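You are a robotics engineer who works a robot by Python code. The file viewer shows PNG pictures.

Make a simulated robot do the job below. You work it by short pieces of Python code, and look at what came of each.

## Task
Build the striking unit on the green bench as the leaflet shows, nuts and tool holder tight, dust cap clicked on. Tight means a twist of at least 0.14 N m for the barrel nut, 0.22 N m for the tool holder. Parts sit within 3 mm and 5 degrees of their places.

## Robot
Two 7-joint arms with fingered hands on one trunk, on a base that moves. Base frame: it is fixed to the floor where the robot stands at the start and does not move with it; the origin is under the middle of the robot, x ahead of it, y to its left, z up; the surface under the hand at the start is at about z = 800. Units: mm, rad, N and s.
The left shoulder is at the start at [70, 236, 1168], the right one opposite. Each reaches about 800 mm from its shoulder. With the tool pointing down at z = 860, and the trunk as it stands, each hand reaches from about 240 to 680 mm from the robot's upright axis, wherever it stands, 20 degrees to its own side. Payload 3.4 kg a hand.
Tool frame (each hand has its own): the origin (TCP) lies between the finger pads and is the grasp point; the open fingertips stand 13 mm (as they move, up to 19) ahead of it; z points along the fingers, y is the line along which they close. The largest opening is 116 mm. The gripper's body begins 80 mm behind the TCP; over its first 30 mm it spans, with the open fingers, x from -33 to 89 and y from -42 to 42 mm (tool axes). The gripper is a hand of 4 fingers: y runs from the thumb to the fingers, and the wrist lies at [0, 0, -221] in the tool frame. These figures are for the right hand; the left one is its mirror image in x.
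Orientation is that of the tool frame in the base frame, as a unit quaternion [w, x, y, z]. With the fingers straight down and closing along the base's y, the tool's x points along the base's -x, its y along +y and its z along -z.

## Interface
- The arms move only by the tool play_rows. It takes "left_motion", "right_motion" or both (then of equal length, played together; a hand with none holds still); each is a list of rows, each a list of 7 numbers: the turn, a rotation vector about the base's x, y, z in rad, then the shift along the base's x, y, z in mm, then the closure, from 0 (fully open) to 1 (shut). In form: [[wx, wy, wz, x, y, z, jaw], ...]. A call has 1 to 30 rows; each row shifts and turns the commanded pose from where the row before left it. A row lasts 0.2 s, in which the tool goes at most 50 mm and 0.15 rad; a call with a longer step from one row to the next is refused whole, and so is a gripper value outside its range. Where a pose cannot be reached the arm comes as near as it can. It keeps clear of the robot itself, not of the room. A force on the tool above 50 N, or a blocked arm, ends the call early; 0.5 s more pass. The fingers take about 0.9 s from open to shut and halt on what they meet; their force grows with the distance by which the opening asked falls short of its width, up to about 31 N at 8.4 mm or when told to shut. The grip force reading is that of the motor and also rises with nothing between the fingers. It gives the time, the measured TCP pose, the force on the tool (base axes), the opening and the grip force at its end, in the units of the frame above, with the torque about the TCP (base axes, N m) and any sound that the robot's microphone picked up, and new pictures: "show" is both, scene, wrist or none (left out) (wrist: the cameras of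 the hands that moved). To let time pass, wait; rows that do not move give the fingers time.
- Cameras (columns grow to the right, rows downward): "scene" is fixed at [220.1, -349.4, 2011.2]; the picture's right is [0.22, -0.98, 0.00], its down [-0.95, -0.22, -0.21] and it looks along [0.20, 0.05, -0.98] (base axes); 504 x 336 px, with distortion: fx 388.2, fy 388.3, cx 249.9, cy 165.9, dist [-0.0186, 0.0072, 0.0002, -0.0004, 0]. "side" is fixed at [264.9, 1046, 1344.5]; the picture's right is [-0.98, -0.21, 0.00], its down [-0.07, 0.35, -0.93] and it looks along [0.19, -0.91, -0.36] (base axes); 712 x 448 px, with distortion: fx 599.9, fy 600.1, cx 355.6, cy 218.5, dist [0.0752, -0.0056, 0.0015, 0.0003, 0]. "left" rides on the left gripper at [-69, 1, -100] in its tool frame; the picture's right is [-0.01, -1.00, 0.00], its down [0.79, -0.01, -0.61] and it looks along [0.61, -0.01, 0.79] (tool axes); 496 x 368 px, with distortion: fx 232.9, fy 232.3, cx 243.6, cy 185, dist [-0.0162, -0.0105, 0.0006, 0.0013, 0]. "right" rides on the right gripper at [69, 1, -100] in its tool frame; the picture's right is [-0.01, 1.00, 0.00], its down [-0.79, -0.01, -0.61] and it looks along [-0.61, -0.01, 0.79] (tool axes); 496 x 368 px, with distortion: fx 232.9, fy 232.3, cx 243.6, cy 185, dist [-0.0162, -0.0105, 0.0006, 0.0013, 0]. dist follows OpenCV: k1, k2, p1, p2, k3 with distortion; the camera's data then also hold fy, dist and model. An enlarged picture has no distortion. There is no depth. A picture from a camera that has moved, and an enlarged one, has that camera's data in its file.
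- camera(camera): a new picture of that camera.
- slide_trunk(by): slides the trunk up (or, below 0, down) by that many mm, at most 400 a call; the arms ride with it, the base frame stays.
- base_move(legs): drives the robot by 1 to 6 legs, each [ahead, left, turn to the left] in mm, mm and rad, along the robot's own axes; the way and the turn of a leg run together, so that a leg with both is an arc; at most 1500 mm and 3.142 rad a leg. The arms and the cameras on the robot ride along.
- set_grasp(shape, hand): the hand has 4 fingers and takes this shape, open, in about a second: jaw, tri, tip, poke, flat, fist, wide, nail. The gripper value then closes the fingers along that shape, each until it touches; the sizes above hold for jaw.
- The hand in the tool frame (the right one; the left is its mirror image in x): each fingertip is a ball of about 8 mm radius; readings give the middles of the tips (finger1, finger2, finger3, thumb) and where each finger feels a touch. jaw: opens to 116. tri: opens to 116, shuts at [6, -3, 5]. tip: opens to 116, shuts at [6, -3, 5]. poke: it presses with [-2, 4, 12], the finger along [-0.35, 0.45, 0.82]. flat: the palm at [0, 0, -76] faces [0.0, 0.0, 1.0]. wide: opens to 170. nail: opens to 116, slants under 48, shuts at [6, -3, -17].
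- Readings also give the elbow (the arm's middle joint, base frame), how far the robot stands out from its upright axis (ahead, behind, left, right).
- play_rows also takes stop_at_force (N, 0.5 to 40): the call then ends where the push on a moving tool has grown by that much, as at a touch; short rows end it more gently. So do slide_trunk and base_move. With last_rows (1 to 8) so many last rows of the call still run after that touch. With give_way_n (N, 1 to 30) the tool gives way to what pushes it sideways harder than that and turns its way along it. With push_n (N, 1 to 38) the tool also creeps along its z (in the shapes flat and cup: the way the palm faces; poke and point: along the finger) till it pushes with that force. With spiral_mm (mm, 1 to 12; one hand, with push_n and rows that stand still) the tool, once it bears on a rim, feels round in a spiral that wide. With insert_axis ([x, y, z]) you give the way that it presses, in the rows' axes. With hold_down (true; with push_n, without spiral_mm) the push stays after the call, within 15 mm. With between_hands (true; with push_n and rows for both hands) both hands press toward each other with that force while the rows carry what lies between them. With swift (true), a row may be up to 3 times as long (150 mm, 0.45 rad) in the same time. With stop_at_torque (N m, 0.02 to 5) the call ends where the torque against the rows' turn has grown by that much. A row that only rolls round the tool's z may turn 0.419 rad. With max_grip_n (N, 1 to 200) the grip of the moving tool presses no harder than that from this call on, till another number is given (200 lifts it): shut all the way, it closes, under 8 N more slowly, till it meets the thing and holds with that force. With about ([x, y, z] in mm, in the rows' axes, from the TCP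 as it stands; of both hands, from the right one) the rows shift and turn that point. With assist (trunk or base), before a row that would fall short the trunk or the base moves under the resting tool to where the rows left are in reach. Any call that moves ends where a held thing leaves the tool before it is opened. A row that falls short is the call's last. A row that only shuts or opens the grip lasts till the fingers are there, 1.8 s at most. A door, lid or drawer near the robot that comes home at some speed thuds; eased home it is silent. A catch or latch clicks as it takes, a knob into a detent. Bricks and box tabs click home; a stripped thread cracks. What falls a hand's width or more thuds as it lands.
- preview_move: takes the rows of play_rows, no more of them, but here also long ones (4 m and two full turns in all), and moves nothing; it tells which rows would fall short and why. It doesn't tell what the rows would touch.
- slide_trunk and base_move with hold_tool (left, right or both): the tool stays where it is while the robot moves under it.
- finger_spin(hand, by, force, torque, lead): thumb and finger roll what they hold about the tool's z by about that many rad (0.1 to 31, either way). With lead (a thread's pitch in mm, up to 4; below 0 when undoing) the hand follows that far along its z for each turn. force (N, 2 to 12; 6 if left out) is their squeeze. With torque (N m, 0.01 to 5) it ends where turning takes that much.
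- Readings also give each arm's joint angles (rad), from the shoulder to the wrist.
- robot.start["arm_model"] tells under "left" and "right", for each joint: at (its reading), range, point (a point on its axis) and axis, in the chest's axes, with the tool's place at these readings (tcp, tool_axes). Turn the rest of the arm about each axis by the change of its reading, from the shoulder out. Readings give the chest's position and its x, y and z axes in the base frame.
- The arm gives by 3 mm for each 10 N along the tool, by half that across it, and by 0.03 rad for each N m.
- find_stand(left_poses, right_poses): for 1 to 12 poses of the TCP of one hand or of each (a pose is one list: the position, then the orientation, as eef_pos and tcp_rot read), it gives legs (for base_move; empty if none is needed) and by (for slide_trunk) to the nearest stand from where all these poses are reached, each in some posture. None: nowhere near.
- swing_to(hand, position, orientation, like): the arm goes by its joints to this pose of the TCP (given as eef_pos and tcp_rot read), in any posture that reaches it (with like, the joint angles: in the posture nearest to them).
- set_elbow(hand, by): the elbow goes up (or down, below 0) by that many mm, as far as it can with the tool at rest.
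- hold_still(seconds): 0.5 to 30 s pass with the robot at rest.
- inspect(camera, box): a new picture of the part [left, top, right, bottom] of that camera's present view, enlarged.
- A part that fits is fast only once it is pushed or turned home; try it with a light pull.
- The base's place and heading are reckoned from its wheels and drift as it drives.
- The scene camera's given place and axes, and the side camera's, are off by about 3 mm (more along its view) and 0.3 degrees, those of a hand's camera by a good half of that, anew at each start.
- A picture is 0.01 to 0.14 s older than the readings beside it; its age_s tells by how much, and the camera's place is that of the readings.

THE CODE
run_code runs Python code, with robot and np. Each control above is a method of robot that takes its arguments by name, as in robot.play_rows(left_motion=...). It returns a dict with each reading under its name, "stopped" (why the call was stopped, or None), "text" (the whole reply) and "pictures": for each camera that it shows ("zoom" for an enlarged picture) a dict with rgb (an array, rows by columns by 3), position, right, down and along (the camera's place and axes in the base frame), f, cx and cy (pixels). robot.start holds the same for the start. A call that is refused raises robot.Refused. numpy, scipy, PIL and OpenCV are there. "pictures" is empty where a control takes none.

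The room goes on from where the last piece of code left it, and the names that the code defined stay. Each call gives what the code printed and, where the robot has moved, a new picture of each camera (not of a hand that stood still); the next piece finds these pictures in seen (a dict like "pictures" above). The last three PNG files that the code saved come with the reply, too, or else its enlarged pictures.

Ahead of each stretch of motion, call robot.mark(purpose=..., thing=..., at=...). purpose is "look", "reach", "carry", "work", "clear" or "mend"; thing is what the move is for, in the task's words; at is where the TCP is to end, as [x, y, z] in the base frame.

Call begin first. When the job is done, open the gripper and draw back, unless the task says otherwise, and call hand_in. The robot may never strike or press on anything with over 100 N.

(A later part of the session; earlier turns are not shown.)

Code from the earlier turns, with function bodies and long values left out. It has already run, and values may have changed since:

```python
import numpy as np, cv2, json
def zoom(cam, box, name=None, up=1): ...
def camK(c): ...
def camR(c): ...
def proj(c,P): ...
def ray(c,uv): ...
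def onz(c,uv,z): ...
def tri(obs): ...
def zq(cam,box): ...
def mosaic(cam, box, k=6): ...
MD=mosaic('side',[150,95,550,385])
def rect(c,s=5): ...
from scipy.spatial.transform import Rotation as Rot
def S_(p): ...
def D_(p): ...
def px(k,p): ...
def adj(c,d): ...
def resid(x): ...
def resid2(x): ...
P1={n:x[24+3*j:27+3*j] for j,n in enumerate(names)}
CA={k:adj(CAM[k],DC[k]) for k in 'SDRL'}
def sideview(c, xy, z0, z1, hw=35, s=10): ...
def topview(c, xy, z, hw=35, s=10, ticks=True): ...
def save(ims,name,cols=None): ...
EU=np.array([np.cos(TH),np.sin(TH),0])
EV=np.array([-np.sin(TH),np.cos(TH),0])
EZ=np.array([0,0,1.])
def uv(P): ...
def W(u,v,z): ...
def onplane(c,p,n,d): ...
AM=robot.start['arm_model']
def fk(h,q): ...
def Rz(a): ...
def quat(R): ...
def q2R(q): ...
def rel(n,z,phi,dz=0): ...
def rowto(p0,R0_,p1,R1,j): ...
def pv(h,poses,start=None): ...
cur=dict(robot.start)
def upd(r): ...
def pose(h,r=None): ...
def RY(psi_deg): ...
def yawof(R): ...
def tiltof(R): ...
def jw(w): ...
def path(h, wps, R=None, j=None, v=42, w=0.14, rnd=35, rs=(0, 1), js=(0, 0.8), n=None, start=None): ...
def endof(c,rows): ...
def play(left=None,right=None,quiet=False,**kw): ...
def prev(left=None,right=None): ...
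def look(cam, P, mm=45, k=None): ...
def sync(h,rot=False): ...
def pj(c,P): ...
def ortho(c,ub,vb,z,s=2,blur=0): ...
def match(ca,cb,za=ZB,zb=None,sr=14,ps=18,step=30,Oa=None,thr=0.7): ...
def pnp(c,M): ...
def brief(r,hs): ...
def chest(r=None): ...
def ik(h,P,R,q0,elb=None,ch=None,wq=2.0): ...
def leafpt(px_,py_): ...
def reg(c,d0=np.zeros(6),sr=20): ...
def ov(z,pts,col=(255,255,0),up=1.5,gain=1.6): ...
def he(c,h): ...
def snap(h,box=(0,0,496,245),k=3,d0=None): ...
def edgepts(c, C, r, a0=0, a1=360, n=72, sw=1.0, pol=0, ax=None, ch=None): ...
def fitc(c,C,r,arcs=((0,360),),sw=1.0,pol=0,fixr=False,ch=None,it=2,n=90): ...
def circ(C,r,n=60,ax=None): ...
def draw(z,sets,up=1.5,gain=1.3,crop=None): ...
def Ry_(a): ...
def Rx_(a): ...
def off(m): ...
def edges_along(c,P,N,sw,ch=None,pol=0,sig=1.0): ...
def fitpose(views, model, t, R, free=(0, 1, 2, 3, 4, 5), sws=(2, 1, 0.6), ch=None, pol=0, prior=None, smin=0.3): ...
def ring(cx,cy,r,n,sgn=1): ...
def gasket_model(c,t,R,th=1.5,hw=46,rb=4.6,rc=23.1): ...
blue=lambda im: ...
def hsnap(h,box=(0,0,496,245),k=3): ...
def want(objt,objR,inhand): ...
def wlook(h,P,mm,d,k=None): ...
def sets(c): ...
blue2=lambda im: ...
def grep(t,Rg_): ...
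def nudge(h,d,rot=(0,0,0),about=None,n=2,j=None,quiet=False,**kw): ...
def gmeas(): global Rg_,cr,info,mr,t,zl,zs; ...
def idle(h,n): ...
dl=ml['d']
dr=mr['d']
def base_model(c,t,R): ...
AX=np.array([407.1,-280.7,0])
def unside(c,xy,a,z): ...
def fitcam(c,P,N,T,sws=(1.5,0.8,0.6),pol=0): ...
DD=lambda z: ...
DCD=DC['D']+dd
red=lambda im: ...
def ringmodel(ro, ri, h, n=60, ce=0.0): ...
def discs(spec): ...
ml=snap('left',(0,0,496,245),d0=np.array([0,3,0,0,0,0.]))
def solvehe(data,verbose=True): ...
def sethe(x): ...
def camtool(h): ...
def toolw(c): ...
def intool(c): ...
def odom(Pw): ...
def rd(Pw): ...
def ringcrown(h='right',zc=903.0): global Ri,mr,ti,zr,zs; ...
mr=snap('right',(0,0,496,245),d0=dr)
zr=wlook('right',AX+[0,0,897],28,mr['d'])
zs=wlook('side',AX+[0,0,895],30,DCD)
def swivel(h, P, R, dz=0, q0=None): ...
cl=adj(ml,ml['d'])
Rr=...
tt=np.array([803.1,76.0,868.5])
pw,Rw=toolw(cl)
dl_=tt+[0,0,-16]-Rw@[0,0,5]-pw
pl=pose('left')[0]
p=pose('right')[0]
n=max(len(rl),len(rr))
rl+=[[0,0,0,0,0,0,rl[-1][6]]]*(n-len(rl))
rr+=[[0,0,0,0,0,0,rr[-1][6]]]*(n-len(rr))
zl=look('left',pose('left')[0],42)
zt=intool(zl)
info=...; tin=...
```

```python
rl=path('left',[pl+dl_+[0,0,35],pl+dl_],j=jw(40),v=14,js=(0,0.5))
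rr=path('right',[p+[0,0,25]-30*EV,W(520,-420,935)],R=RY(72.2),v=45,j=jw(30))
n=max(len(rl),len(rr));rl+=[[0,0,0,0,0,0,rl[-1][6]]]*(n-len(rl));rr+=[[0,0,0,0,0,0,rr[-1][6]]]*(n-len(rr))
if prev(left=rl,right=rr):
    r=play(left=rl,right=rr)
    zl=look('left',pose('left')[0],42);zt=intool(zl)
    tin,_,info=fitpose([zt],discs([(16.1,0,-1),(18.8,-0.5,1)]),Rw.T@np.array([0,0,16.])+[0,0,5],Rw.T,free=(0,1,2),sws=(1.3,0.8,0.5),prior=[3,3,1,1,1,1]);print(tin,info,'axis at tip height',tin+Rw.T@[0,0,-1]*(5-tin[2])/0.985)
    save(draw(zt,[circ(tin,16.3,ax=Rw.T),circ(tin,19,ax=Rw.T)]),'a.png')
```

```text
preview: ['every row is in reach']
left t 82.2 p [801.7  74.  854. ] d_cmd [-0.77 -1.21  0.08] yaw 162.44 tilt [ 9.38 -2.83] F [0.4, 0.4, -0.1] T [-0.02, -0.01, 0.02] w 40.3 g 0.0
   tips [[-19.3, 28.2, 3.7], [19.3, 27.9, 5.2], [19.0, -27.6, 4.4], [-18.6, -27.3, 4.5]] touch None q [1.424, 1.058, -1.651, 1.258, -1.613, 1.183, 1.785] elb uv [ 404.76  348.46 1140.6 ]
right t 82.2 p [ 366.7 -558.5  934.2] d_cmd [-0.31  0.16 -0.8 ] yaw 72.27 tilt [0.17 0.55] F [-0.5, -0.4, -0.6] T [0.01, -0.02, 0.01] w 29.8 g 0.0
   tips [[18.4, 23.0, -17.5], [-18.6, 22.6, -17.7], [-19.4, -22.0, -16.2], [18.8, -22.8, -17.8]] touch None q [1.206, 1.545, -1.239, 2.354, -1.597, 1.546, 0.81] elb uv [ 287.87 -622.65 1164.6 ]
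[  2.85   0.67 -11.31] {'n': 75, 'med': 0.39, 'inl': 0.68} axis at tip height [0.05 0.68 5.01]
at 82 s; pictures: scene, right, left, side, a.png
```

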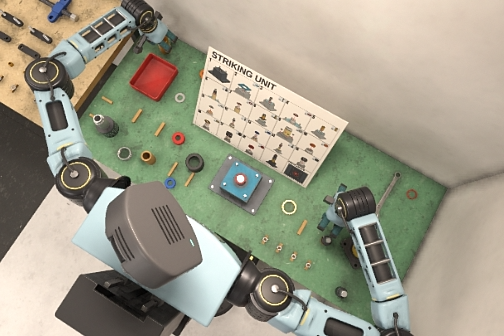

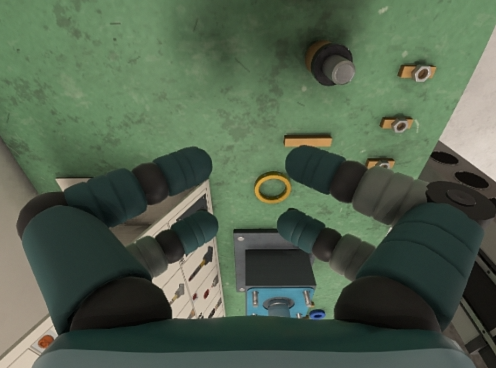

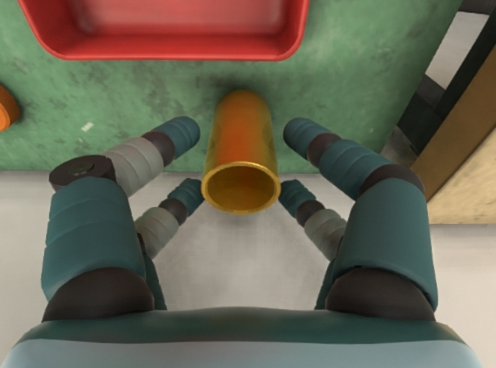

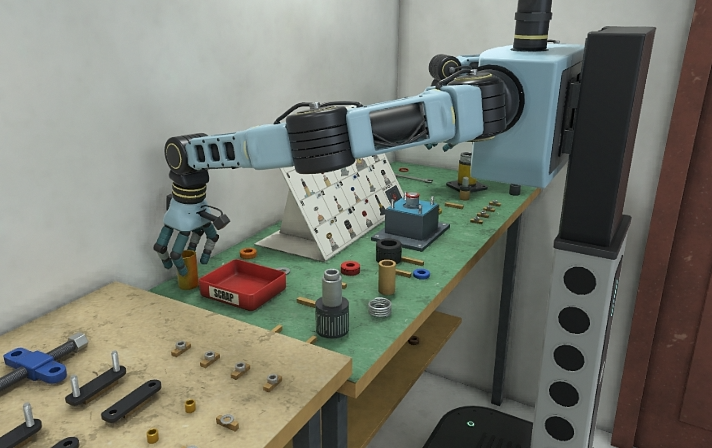

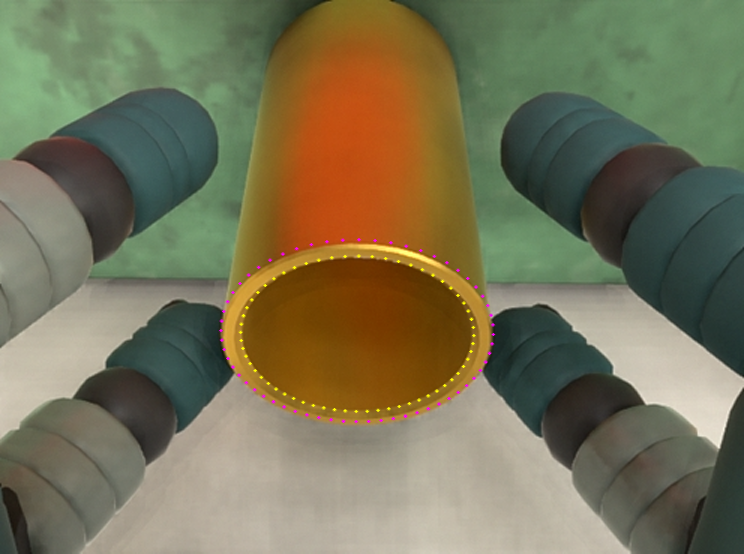

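```python
r=play(left=[[0,0,0,0,0,0,jw(28)],[0,0,0,0,0,0,1.0],[0,0,0,0,0,0,1.0],[0,0,0,0,0,0,1.0]],max_grip_n=12)
zl=look('left',pose('left')[0],42);zt=intool(zl)
save(draw(zt,[circ(tin,16.3,ax=Rw.T),circ(tin,19,ax=Rw.T)]),'a.png')
```

```text
left_mean force: [-0.07, -0.07, 0.04]
right_mean force: [-0.05, -0.11, -0.14]
left t 84.4 p [801.7  74.  853.8] d_cmd [-0.77 -1.21 -0.12] yaw 162.47 tilt [ 9.12 -3.02] F [0.3, -0.3, -0.3] T [-0.01, 0.03, 0.0] w 17.3 g 9.0
   tips [[-19.0, 15.1, 4.3], [19.1, 15.8, 4.9], [19.8, -16.6, 3.6], [-19.8, -14.9, 4.6]] touch [[-15.7, 11.1, 5.0], [15.8, 12.1, 4.1], [14.4, -12.4, 3.6], [-15.0, -10.9, 4.8]] q [1.424, 1.058, -1.651, 1.258, -1.613, 1.183, 1.785] elb uv [ 404.76  348.46 1140.6 ]
at 84 s; pictures: scene, left, side, a.png
```

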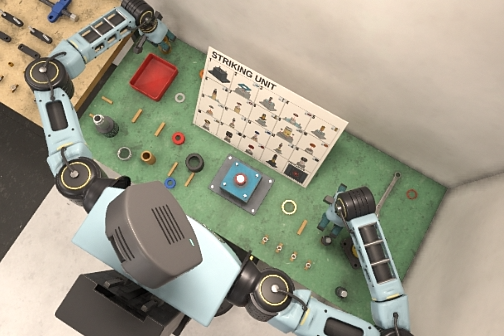

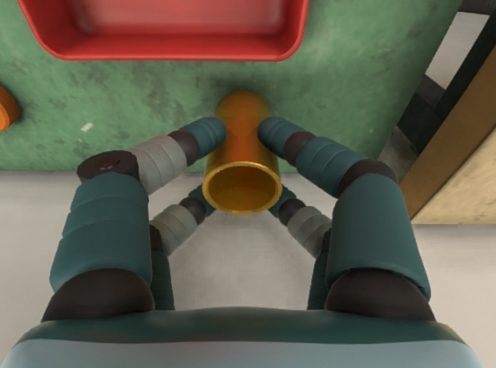

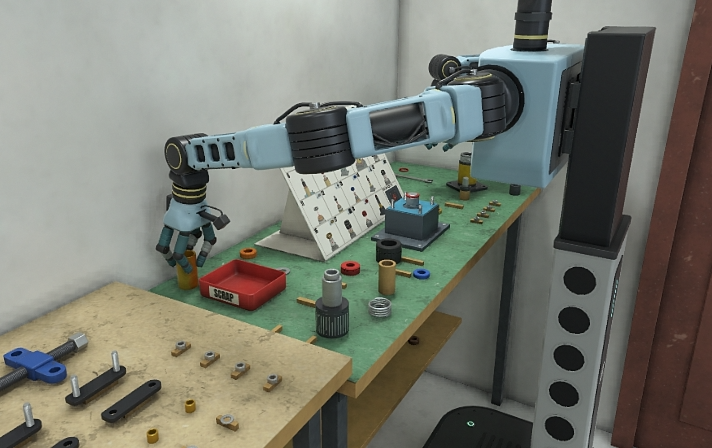

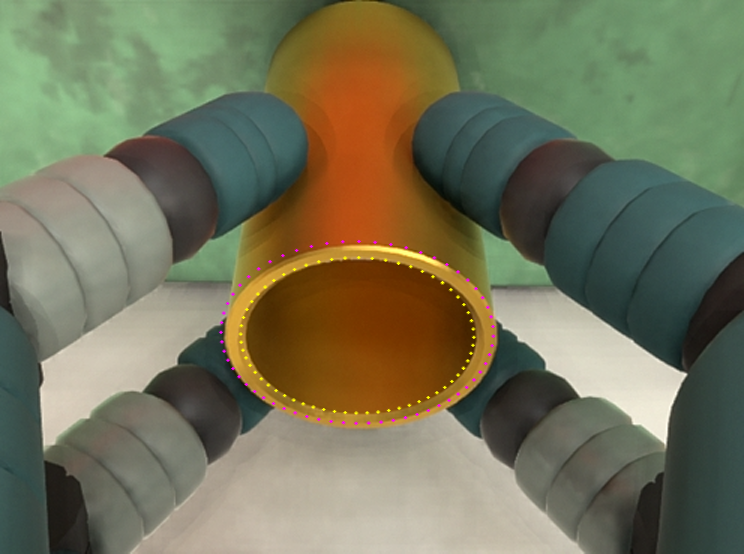

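```python
def revolve(lines=(),circles=()):
    # lines: (r,z0,z1) side outlines; circles: (r,z,sign,which) which: 'all','front','back'
    def mdl(c,t,R):
        cam=R.T@(np.array(c['position'])-t);D=np.hypot(cam[0],cam[1]);a0=np.arctan2(cam[1],cam[0]);Ps,Ns,Ts=[],[],[]
        for r,z0,z1 in lines:
            for s in(1,-1):
                a=a0+s*np.arccos(min(r/D,1));e=np.array([np.cos(a),np.sin(a),0]);zz=np.linspace(z0,z1,max(4,int(abs(z1-z0)/1.5)))
                Ps.append(r*e+np.outer(zz,[0,0,1]));Ns.append(np.tile(e,(len(zz),1)));Ts.append(np.tile([0,0,1.],(len(zz),1)))
        for r,z,s,w in circles:
            P,N,T=ring(0,0,r,60,s);P[:,2]=z;fr=((cam-P)*N*s).sum(1)>0
            k=fr if w=='front' else ~fr if w=='back' else np.ones(60,bool)
            Ps.append(P[k]);Ns.append(N[k]);Ts.append(T[k])
        return np.vstack(Ps),np.vstack(Ns),np.vstack(Ts)
    return mdl
def mp(model,c,t,R): return model(c,t,R)[0]@R.T+t
TUBE=revolve([(19,-64,-2)],[(16.0,-0.8,-1,'front'),(18.8,-0.6,1,'back'),(18.8,-65.5,1,'front')])
yel=lambda im:100*np.log((im[...,0]+8)/(im[...,2]+8))
zl=look('left',pose('left')[0]+[0,0,-15],48);zt=intool(zl)
tin,Rin,info=fitpose([zt],TUBE,tin,Rw.T,free=(0,1,2,3,4),sws=(1.3,0.8,0.5),prior=[3,3,1,2,2,2]);print(tin,Rin[:,2],Rw.T[:,2],info)
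save(draw(zt,[mp(TUBE,zt,tin,Rin)]),'a.png')
robot.mark(purpose='carry',thing='brass cylinder',at=[float(a) for a in rd(AX+[0,0,966])])
r=upd(robot.slide_trunk(by=130));brief(r,['left','right']);sync('left');sync('right')
def upright(psi_deg,axis_in_tool):
    # tool orientation of about this heading that stands the held axis upright
    R=RY(psi_deg);a=R@axis_in_tool;v=np.cross(a,EZ);s=np.linalg.norm(v)
    return Rot.from_rotvec(v/max(s,1e-9)*np.arctan2(s,a@EZ)).as_matrix()@R
Rl=upright(45-17.8,Rin[:,2]);tl=rd(AX+[0,0,903+8+66])-Rl@tin
rl=path('left',[W(640,270,1000),W(540,110,1005),tl+[0,0,35],tl],R=Rl,v=40,rs=(0.05,0.85),rnd=70)
Rr=RY(72.2);tr=rd(P1['striker']+[0,0,-7.5])-Rr@[19,0,-17]
rr=path('right',[W(440,-520,985),tr+[0,0,70],tr+[0,0,40]],R=Rr,j=jw(32),v=30,rnd=60)
print(len(rl),len(rr));rr+=[[0,0,0,0,0,0,rr[-1][6]]]*(len(rl)-len(rr))
ok=prev(left=rl,right=rr)
```

```text
[  3.25   0.24 -11.34] [ 0.18 -0.   -0.98] [ 0.17 -0.   -0.99] {'n': 113, 'med': 0.4, 'inl': 0.74}
left t 86.7 p [802.7  73.6 983.8] d_cmd [  0.23  -1.61 129.88] yaw 162.47 tilt [ 9.12 -3.02] F [-0.1, 0.5, -2.3] T [-0.04, -0.01, -0.03] w 17.6 g 12.6
   tips [[-19.0, 15.1, 4.3], [19.5, 15.7, 4.7], [19.3, -16.5, 3.1], [-19.8, -14.9, 4.6]] touch [[-15.3, 11.1, 3.7], [14.8, 11.2, 4.0], [14.3, -11.9, 3.1], [-15.0, -11.3, 4.0]] q [1.443, 1.056, -1.677, 1.258, -1.6, 1.175, 1.784] elb uv [ 405.6   346.84 1271.7 ]
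right t 86.7 p [ 366.1 -559.  1062. ] d_cmd [ -0.91  -0.34 127.  ] yaw 72.34 tilt [0.05 0.32] F [-0.7, 0.0, -0.2] T [0.03, -0.02, 0.01] w 29.8 g 0.1
   tips [[18.4, 23.0, -17.5], [-18.6, 22.6, -17.7], [-19.4, -22.0, -16.2], [18.8, -22.8, -17.8]] touch None q [1.293, 1.545, -1.326, 2.356, -1.597, 1.546, 0.813] elb uv [ 286.39 -624.28 1291.  ]
23 12
preview: ['every row is in reach']
at 87 s; pictures: scene, right, left, side, a.png
```

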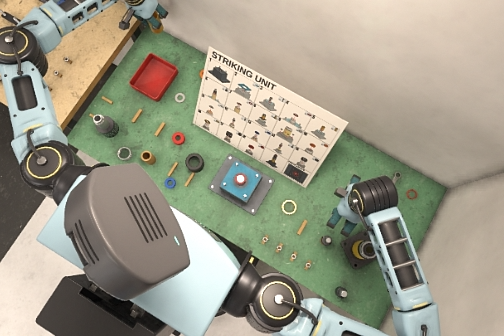

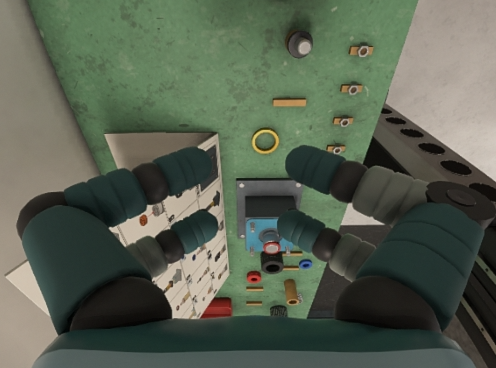

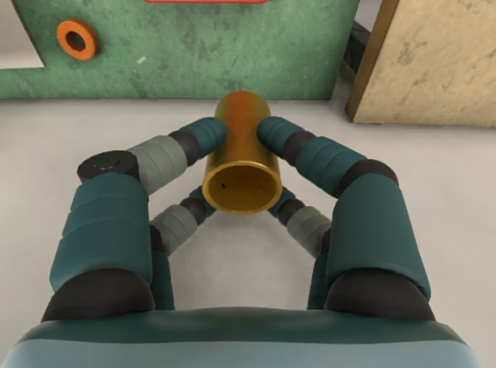

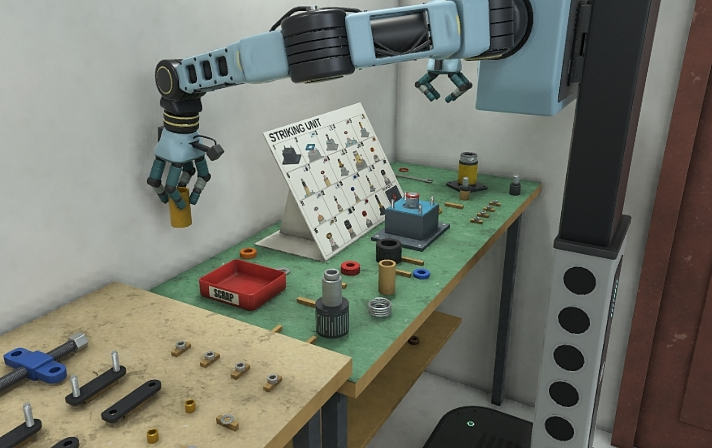

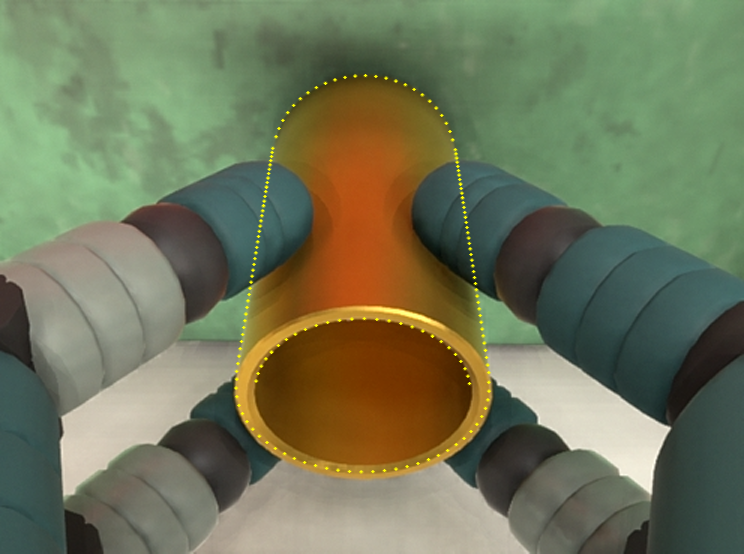

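```python
r=play(left=rl,right=rr);print(r['stands out'])
```

```text
left t 92.9 p [ 406.6 -280.9  962.8] d_cmd [-0.4   2.42 -0.14] yaw 27.50 tilt [-8.6  -4.69] F [-0.6, 0.1, -2.0] T [0.0, -0.03, 0.0] w 17.6 g 12.4
   tips [[-19.0, 15.1, 4.3], [19.5, 15.7, 4.7], [19.3, -16.5, 3.1], [-19.8, -14.9, 4.6]] touch [[-14.9, 10.8, 3.3], [14.9, 11.8, 4.0], [14.6, -12.0, 3.6], [-15.2, -11.0, 3.8]] q [1.367, 0.335, -1.759, 2.004, -1.752, 1.285, 0.901] elb uv [ 510.03  180.89 1233.3 ]
right t 92.9 p [ 158.9 -626.3  871.9] d_cmd [-1.64 -1.03  2.3 ] yaw 72.34 tilt [0.07 0.48] F [-0.8, 0.2, -0.3] T [-0.04, -0.01, 0.0] w 31.8 g 0.1
   tips [[18.9, 23.5, -16.3], [-18.9, 23.6, -17.4], [-19.0, -25.0, -17.3], [18.6, -23.9, -17.1]] touch None q [0.92, 2.005, -1.957, 2.283, -2.126, 0.674, 0.49] elb uv [ 171.72 -610.52 1340.5 ]
[399.0, 263.0, 355.0, 561.0]
at 93 s; pictures: scene, right, left, side
```

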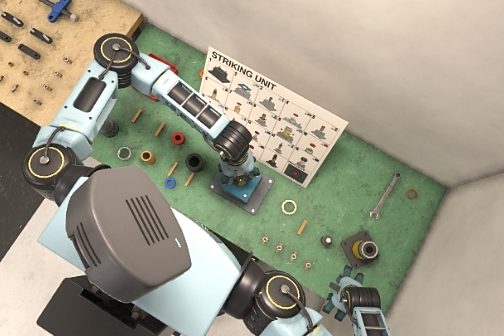

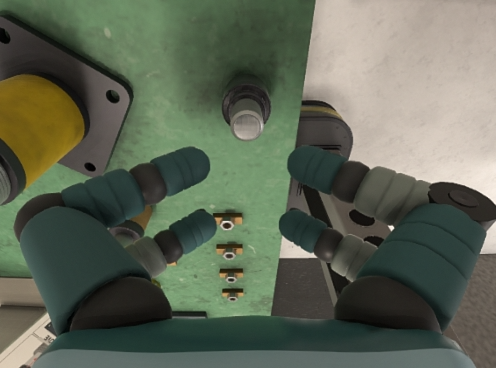

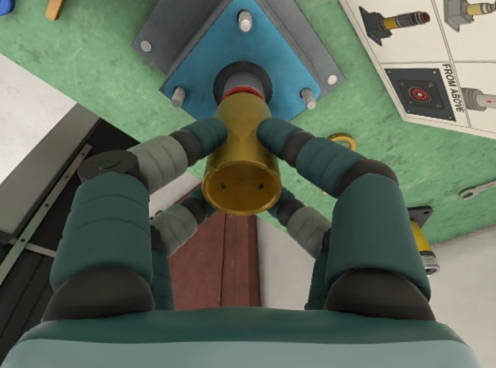

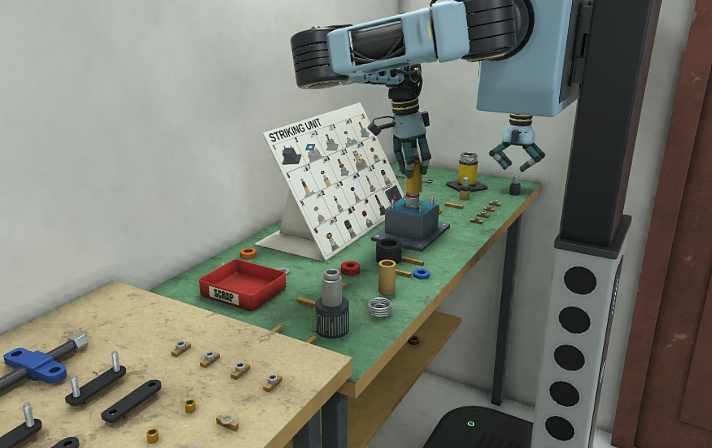

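```python
PIST=revolve([(15.5,-24,-8)],[(15.5,-4.5,1,'front')])
def pfit(h,model,tin,Rin,zc,mm=50,free=(0,1,2,3,4),prior=[2,2,0.8,1.5,1.5,2],use_side=True,ch=None,pol=0,extra=(),sws=(1.5,0.8,0.5),smin=0.3):
    m=snap(h,(0,0,496,245),d0=dr if h=='right' else dl);pw,Rw=toolw(adj(m,m['d']))
    t0=pw+Rw@tin
    zh=wlook(h,[t0[0],t0[1],zc],mm,m['d']);zs=wlook('side',[t0[0],t0[1],zc],mm,DCD)
    t,R_,info=fitpose([zh]+([zs] if use_side else [])+list(extra),model,t0,Rw@Rin,free=free,sws=sws,prior=prior,ch=ch,pol=pol,smin=smin)
    print('top',uv(t-AX),'tilt uv',uv(np.r_[tiltof(R_),0])[:2],info,'in tool',Rw.T@(t-pw))
    return t,R_,zh,zs,pw,Rw
t,R_,zh,zs,pw,Rw=pfit('left',TUBE,tin,Rin,930,55)
bot=t+R_@[0,0,-66];print('bottom',uv(bot-AX))
tp,_,info=fitpose([zh,zs],PIST,AX+[0,0.5,903],np.eye(3),free=(0,1),sws=(1,0.6,0.5));print('piston',uv(tp-AX),info)
save([draw(zh,[mp(TUBE,zh,t,R_),mp(PIST,zh,tp,np.eye(3))],up=2),draw(zs,[mp(TUBE,zs,t,R_),mp(PIST,zs,tp,np.eye(3))],up=1.7)[:,350:900]],'a.png')
```

```text
reg 226 dp [-0.95  1.34 -0.47] dr [-0.13  0.12  0.21] res 0.06 sd [0.03 0.01 0.01]
top [  0.23   1.59 977.12] tilt uv [1.05 1.82] {'n': 176, 'med': 0.42, 'inl': 0.85} in tool [  2.61   0.24 -11.36]
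bottom [ -0.98  -0.51 911.16]
piston [  0.42   0.9  903.  ] {'n': 79, 'med': 0.36, 'inl': 0.89}
at 93 s; pictures: a.png
```

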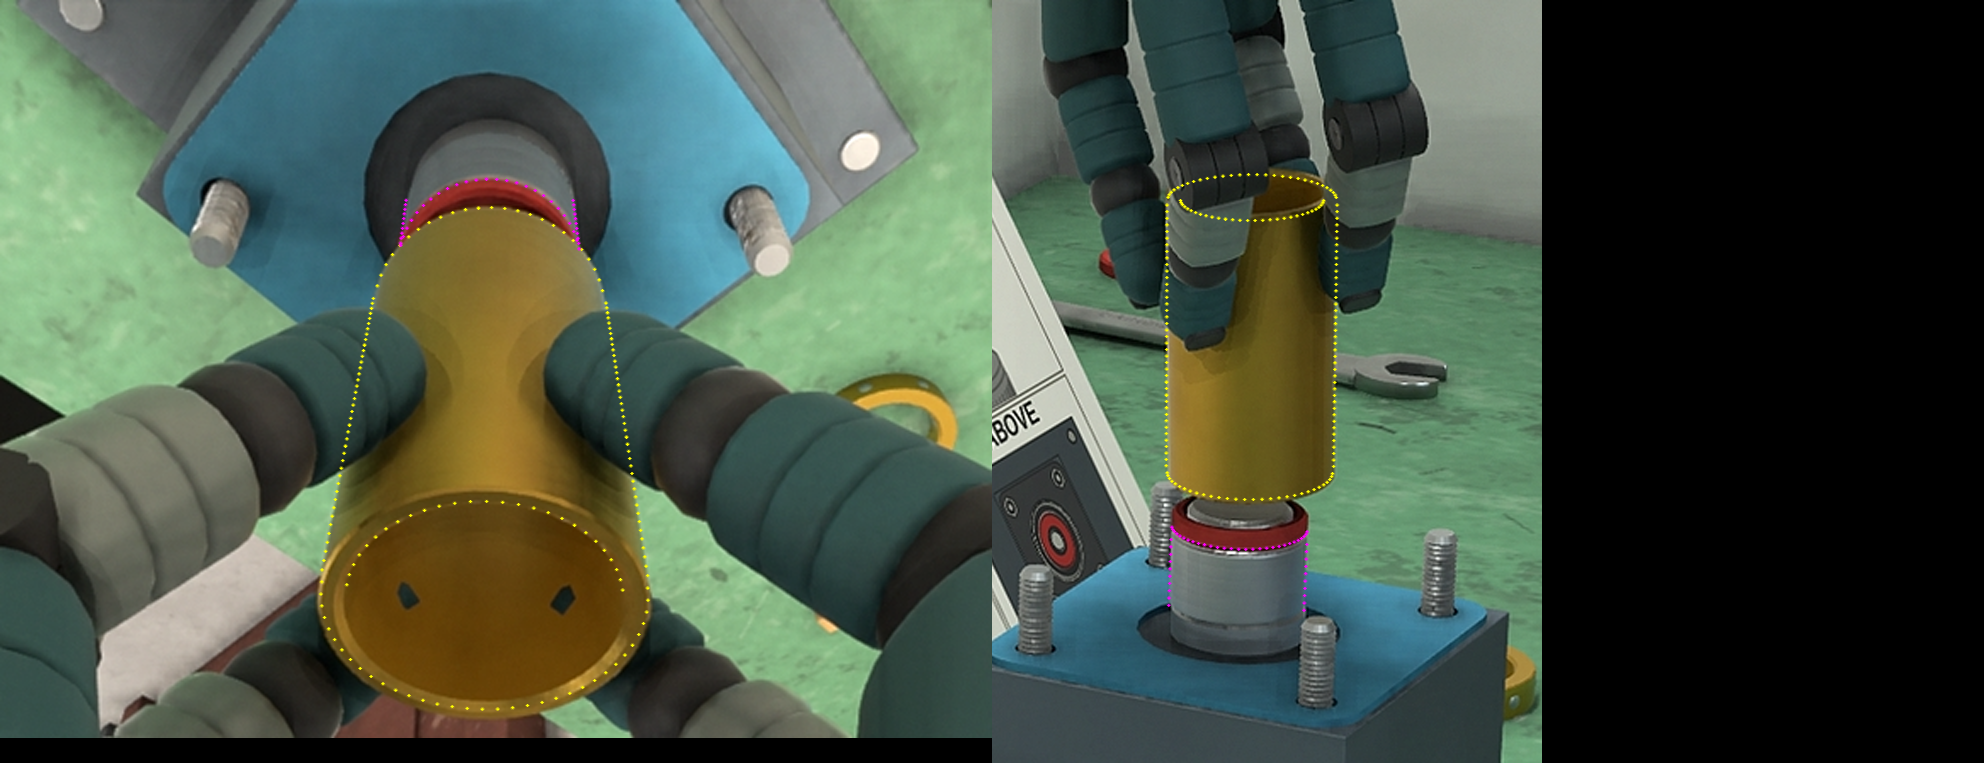

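```python
def level_rot(R_,g=1.0):
    v=np.cross(R_[:,2],EZ);return np.degrees(v)*g
def correct(h,t,R_,pw,zb,goal,dz,g=1.0,n=2,**kw):
    bot=t+R_@[0,0,zb];d=np.array(goal,float)-bot;d[2]=dz
    return nudge(h,d,rot=level_rot(R_,g),about=bot-pw,n=n,**kw)
r=correct('left',t,R_,pw,-66,tp,-5.5)
tin,Rin=Rw.T@(t-pw),Rw.T@R_
TUBE=revolve([(19,-64,-2)],[(16.0,-0.8,-1,'front'),(19.0,-0.3,1,'back'),(18.9,-65.6,1,'front')])
t,R_,zh,zs,pw,Rw=pfit('left',TUBE,tin,Rin,930,55)
bot=t+R_@[0,0,-66];print('bottom',uv(bot-AX))
save([draw(zh,[mp(TUBE,zh,t,R_),mp(PIST,zh,tp,np.eye(3))],up=2)[:,250:750],draw(zs,[mp(TUBE,zs,t,R_),mp(PIST,zs,tp,np.eye(3))],up=1.7)[:,350:850]],'a.png')
```

```text
left t 94.0 p [ 406.9 -283.7  957.9] d_cmd [-0.4   0.05  0.38] yaw 27.64 tilt [-7.33 -3.21] F [-0.1, 0.6, -2.3] T [0.03, 0.02, -0.01] w 17.6 g 11.9
   tips [[-19.0, 15.1, 4.3], [19.5, 15.7, 4.7], [19.3, -16.5, 3.1], [-19.8, -14.9, 4.6]] touch [[-14.8, 11.1, 4.0], [14.7, 12.6, 3.9], [15.1, -11.4, 3.5], [-15.1, -10.7, 4.0]] q [1.37, 0.302, -1.773, 1.981, -1.763, 1.306, 0.918] elb uv [ 511.56  174.13 1233.2 ]
   moved uv [ 1.14 -2.57 -4.9 ] asked [ 0.41 -0.32 -5.43]
reg 201 dp [-1.08  1.33  0.56] dr [0.04 0.03 0.25] res 0.06 sd [0.02 0.01 0.01]
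top [  1.11   0.36 972.78] tilt uv [0.43 0.11] {'n': 184, 'med': 0.44, 'inl': 0.89} in tool [  2.52   0.27 -11.82]
bottom [  0.62   0.24 906.78]
at 94 s; pictures: scene, left, side, a.png
```

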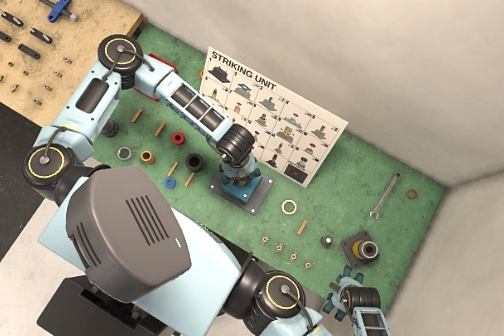

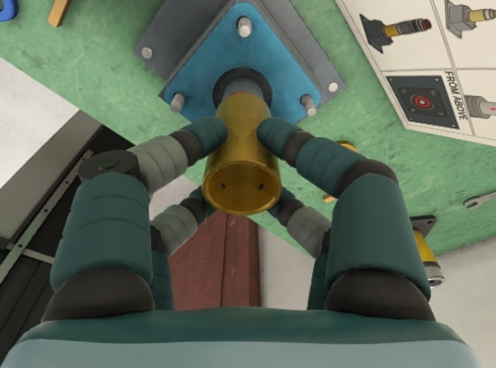

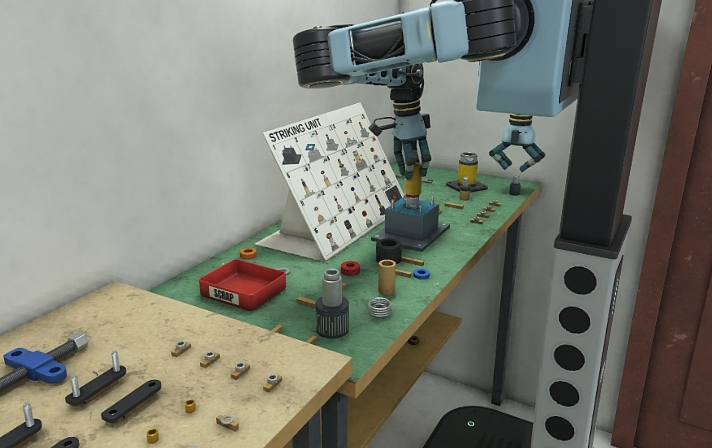

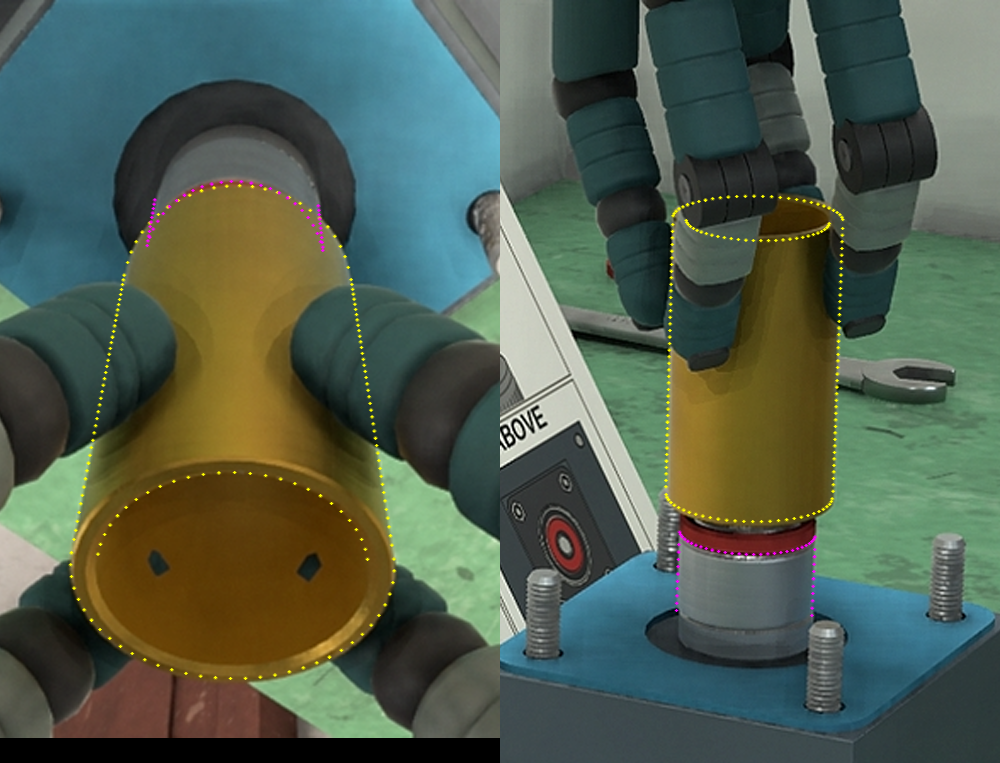

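```python
d=-0.3*EU+0.4*EV
r=play(left=[[0,0,0,float(d[0]),float(d[1]),-2,1.0]]+[[0,0,0,0,0,-2.5,1.0]]*4+[[0,0,0,0,0,-4,1.0]]*7,stop_at_force=5)
tin,Rin=Rw.T@(t-pw),Rw.T@R_
t,R_,zh,zs,pw,Rw=pfit('left',TUBE,tin,Rin,905,55)
bot=t+R_@[0,0,-66];print('bottom',uv(bot-AX))
save([draw(zh,[mp(TUBE,zh,t,R_)],up=2)[:,250:750],draw(zs,[mp(TUBE,zs,t,R_)],up=1.7)[:,350:850]],'a.png')
```

```text
STOPPED stopped in row 12 (left hand): the force on the tool changed by as much as was asked; the commanded pose now lies on the row's line, as far along as the tool got
stopped in row 12 (left hand): the force on the tool changed by as much as was asked; the commanded pose now lies on the row's line, as far along as the tool got
left t 97.1 p [ 407.4 -282.1  923.8] d_cmd [0.27 1.18 6.28] yaw 27.64 tilt [-7.33 -3.21] F [-0.2, -0.3, -0.4] T [-0.02, -0.03, 0.01] w 16.5 g 12.4
   tips [[-19.2, 13.8, 4.0], [19.5, 15.7, 4.7], [19.3, -16.5, 3.1], [-19.8, -14.9, 4.6]] touch [[-15.2, 10.7, 4.5], [15.3, 12.7, 3.9], [14.4, -12.6, 3.1], [-14.9, -11.2, 5.0]] q [1.312, 0.286, -1.826, 1.925, -1.831, 1.253, 0.901] elb uv [ 507.56  172.85 1218.7 ]
reg 135 dp [-0.18  1.17  1.12] dr [0.05 0.14 0.27] res 0.06 sd [0.02 0.02 0.02]
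top [  1.62   0.3  939.33] tilt uv [ 0.57 -0.22] {'n': 180, 'med': 0.54, 'inl': 0.85} in tool [  2.35   0.15 -12.23]
bottom [  0.97   0.56 873.34]
at 97 s; pictures: scene, left, side, a.png
```

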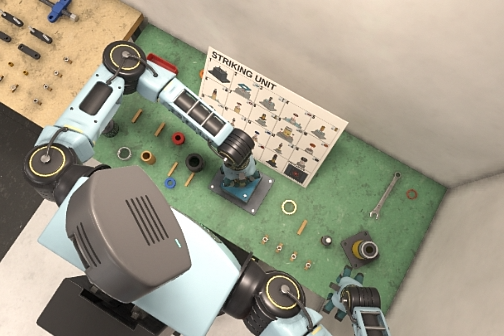

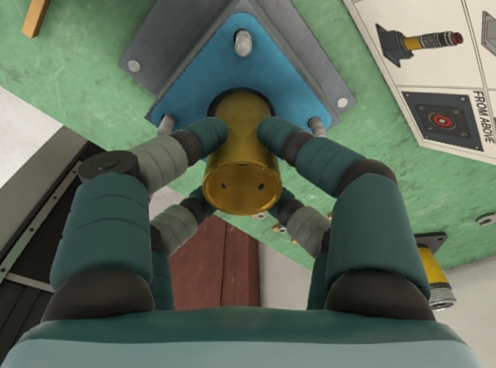

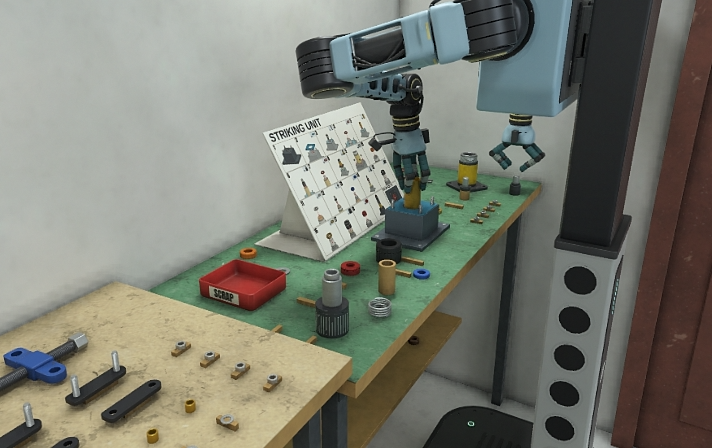

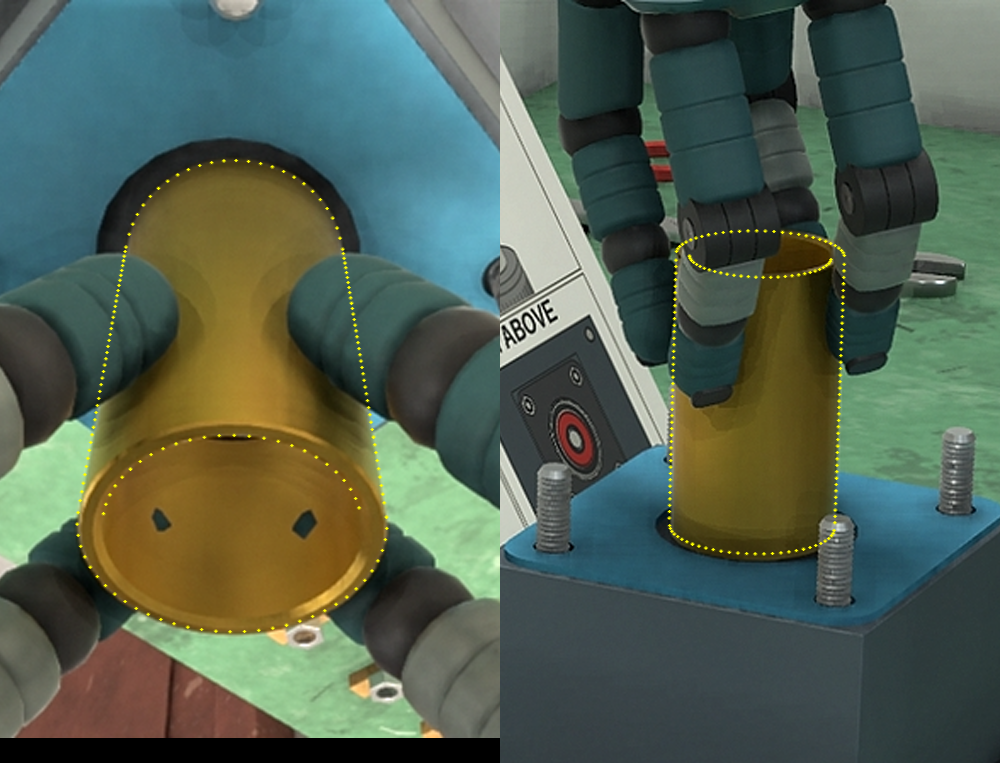

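```python
STRK=revolve([(9,-19,-2),(15.25,-53,-28)],[(7.8,0,1,'all')])
mr=snap('right',(0,0,496,245),d0=dr);pwr,Rwr=toolw(adj(mr,mr['d']));zr=wlook('right',P1['striker']-[0,0,20],35,mr['d'])
ts,_,info=fitpose([zr],STRK,P1['striker'],np.eye(3),free=(0,1),sws=(2,1,0.5));print(ts,info)
save(draw(zr,[mp(STRK,zr,ts,np.eye(3))],up=1.6,gain=1.8),'a.png')
dr_=ts+[0,0,-7]-Rwr@[19,0,-17]-pwr;print(dr_)
d=-0.6*EU
r=play(left=[[0,0,0,float(d[0]),float(d[1]),0,1.0]],quiet=True)
robot.mark(purpose='clear',thing='brass cylinder',at=[float(a) for a in W(560,200,1020)])
r=play(left=[[0,0,0,0,0,0,jw(40)]],quiet=True)
sync('left');sync('right');p=pose('left')[0];pr=pose('right')[0]
rl=path('left',[p+[0,0,75],W(560,200,1020)],R=RY(72.2),v=42,rs=(0.2,1),rnd=45)
rr=path('right',[pr+dr_+[0,0,20],pr+dr_],v=10)
print(len(rl),len(rr));rr+=[[0,0,0,0,0,0,rr[-1][6]]]*(len(rl)-len(rr))
```

```text
reg 31 dp [4.09 2.34 1.15] dr [0.05 0.21 0.06] res 0.11 sd [0.17 0.08 0.08]
[ 156.76 -643.17  856.6 ] {'n': 76, 'med': 0.7, 'inl': 0.58}
[ -1.21  -2.87 -41.12]
11 6
at 99 s; pictures: scene, left, side, a.png
```

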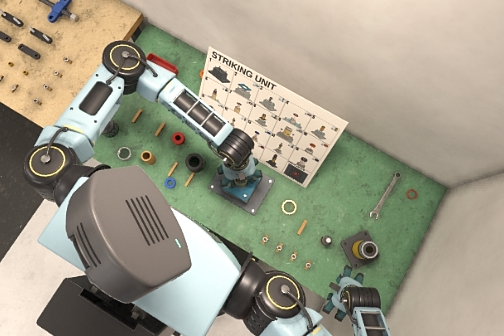

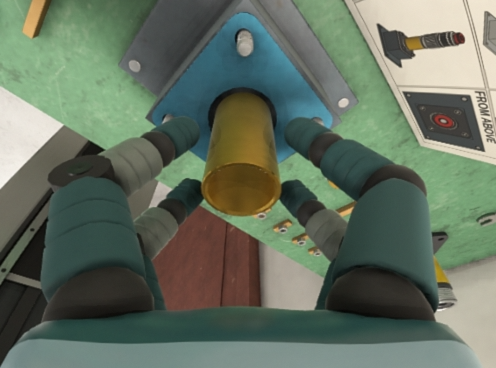

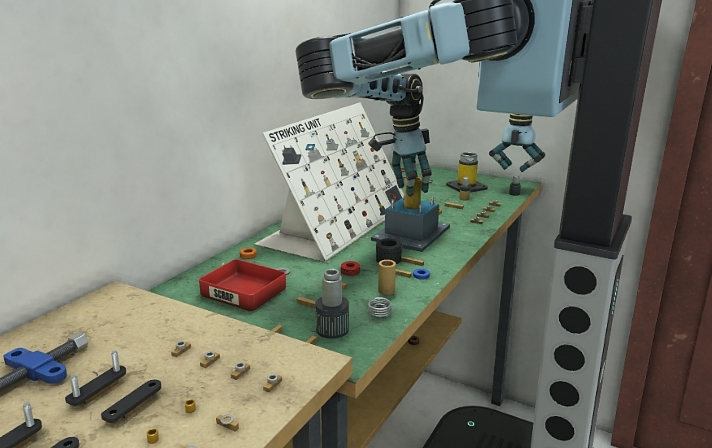

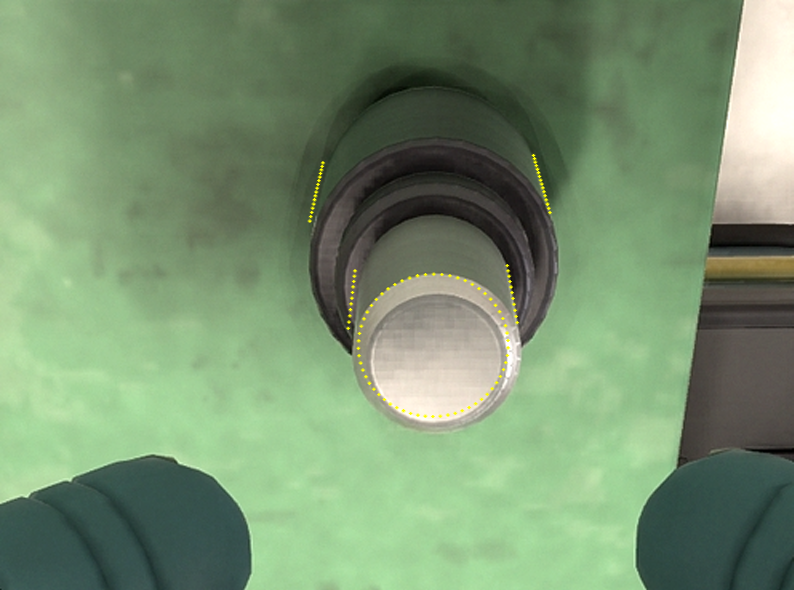

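```python
STRK=revolve([(8.9,-19,-3),(15.25,-53,-28)],[(7.0,0,1,'all'),(8.9,-1.8,1,'back'),(15.2,-54.2,1,'front')])
ts,_,info=fitpose([zr],STRK,ts+1.3*EV-0.6*EU,np.eye(3),free=(0,1,2),sws=(0.8,0.6,0.5),smin=0.15);print(ts,info)
save(draw(zr,[mp(STRK,zr,ts,np.eye(3))],up=1.6,gain=1.8)[50:480,250:620],'a.png')
dr_=ts+[0,0,-7]-Rwr@[19,0,-17]-pwr;print(dr_)
rr=path('right',[pr+dr_+[0,0,20],pr+dr_],v=10);rr+=[[0,0,0,0,0,0,rr[-1][6]]]*(len(rl)-len(rr))
robot.mark(purpose='reach',thing='striker',at=[float(a) for a in pr+dr_])
if prev(left=rl,right=rr):
    r=play(left=rl,right=rr)
    z=look('right',pose('right')[0]+Rwr@[19,0,-5],35);zt=intool(z)
    tin,_,info=fitpose([zt],STRK,[19,0,-24],Rwr.T,free=(0,1,2),sws=(1.5,0.8,0.5),smin=0.15,prior=[3,3,1,1,1,1]);print(tin,info)
    save(draw(zt,[mp(STRK,zt,tin,Rwr.T)],gain=1.8),'b.png')
```

```text
[ 156.77 -641.93  856.71] {'n': 154, 'med': 0.77, 'inl': 0.59}
[ -1.2   -1.63 -41.02]
preview: ['every row is in reach']
left t 102.9 p [ 591.7   19.  1020.3] d_cmd [-2.62 -0.55  0.3 ] yaw 72.59 tilt [0.09 0.07] F [0.3, -0.1, -0.5] T [0.03, 0.0, 0.0] w 41.7 g 0.0
   tips [[-18.7, 29.0, 4.8], [19.2, 29.5, 5.9], [18.7, -28.4, 3.5], [-18.7, -27.9, 4.1]] touch None q [1.548, 1.407, -1.724, 2.175, -1.676, 1.429, 0.777] elb uv [ 320.66  385.77 1289.7 ]
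right t 102.9 p [ 158.5 -626.9  831.9] d_cmd [0.9  1.13 1.02] yaw 72.34 tilt [0.07 0.48] F [0.0, 0.7, -0.1] T [0.02, -0.02, 0.02] w 31.8 g 0.1
   tips [[18.9, 23.5, -16.3], [-18.9, 23.6, -17.4], [-19.0, -25.0, -17.3], [18.6, -23.9, -17.1]] touch None q [0.922, 1.857, -2.049, 2.155, -2.225, 0.588, 0.606] elb uv [ 203.59 -621.83 1314.2 ]
[ 18.72  -0.04 -24.13] {'n': 138, 'med': 0.29, 'inl': 0.68}
at 103 s; pictures: scene, right, left, side, a.png, b.png
```

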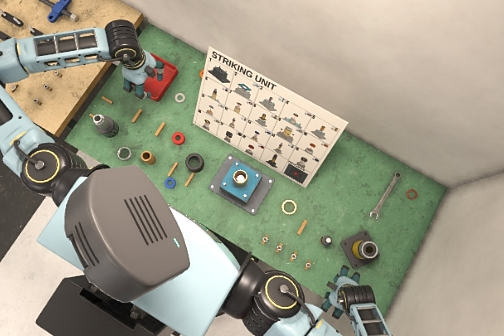

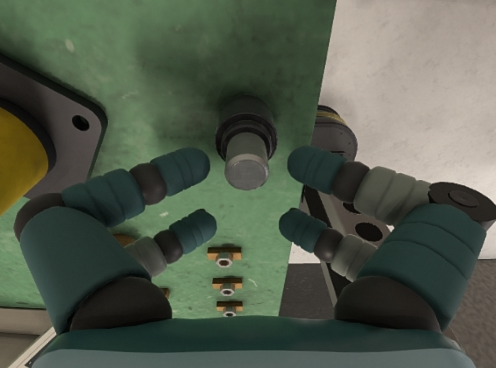

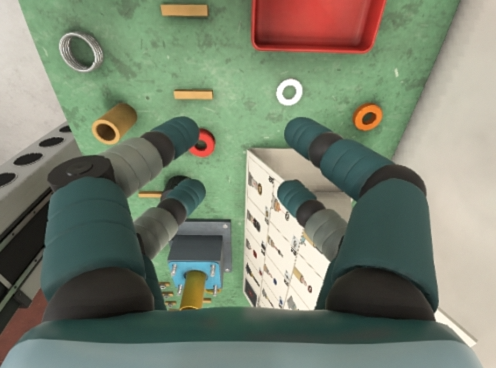

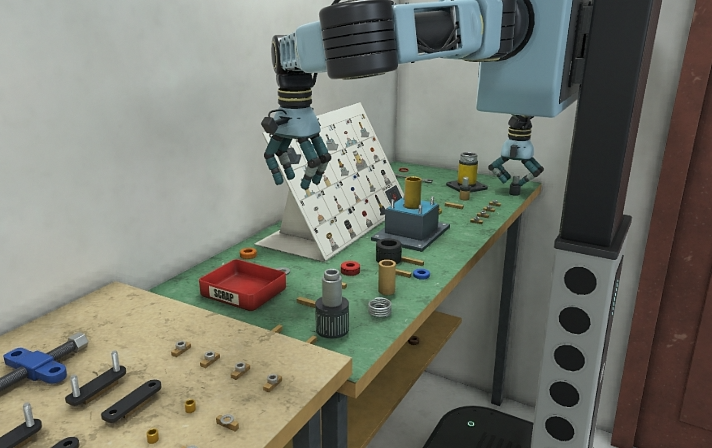

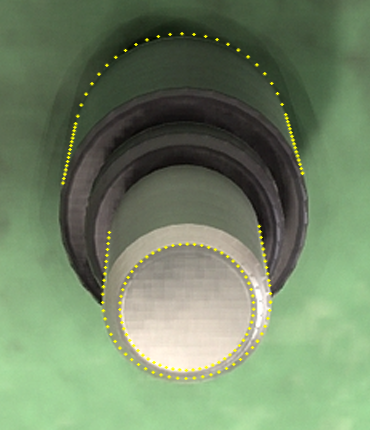

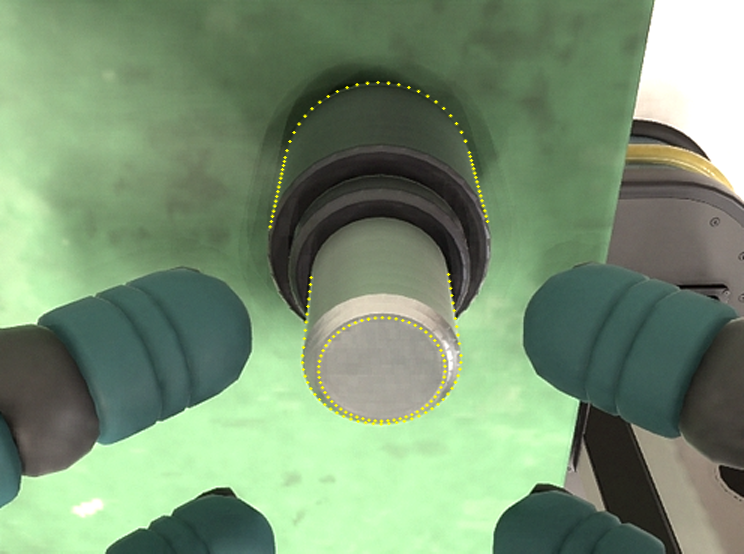

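```python
r=play(right=[[0,0,0,0,0,-0.8,jw(22)]]+[[0,0,0,0,0,0,1.0]]*4,max_grip_n=12)
if cur['right_grasp_force']>6:
    robot.mark(purpose='carry',thing='striker',at=[float(a) for a in rd(AX+[0,0,980])])
    r=play(right=[[0,0,0,0,0,2,1.0],[0,0,0,0,0,8,1.0],[0,0,0,0,0,12,1.0]])
z=look('right',pose('right')[0]+Rwr@[19,0,-5],35);zt=intool(z)
tin,Rin,info=fitpose([zt],STRK,tin,Rwr.T,free=(0,1,2,3,4),sws=(1.5,0.8,0.5),smin=0.15,prior=[3,3,1,2,2,1]);print(tin,Rin[:,2],info)
save(draw(zt,[mp(STRK,zt,tin,Rin)],gain=1.8),'b.png')
```

```text
left_mean force: [-0.21, -0.17, 0.12]
right_mean force: [-0.05, -0.26, -0.03]
right t 105.1 p [ 160.  -626.7  829.7] d_cmd [ 2.4   1.33 -0.38] yaw 72.34 tilt [0.07 0.48] F [-0.2, 0.2, 0.5] T [0.04, 0.0, 0.0] w 8.9 g 12.0
   tips [[18.2, 12.8, -18.2], [-18.3, 5.7, -17.9], [-19.2, -6.1, -18.0], [19.4, -16.2, -17.4]] touch [[19.2, 8.0, -18.4], None, None, [18.5, -10.7, -17.8]] q [0.922, 1.855, -2.051, 2.154, -2.227, 0.585, 0.607] elb uv [ 203.59 -621.83 1314.2 ]
right t 106.3 p [ 159.9 -626.5  851.8] d_cmd [ 2.3   1.53 -0.28] yaw 72.34 tilt [0.07 0.48] F [0.5, -0.4, -2.0] T [0.05, -0.03, -0.01] w 8.9 g 12.3
   tips [[18.2, 12.8, -18.2], [-19.3, 5.3, -17.9], [-18.6, -4.7, -17.9], [19.4, -16.2, -17.4]] touch [[18.7, 8.6, -18.0], None, None, [18.9, -10.5, -18.0]] q [0.908, 1.937, -1.99, 2.222, -2.168, 0.628, 0.538] elb uv [ 185.55 -615.33 1326.1 ]
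[ 19.85  -0.63 -26.21] [ 0.01  0.01 -1.  ] {'n': 157, 'med': 0.35, 'inl': 0.71}
at 106 s; pictures: scene, right, side, b.png
```

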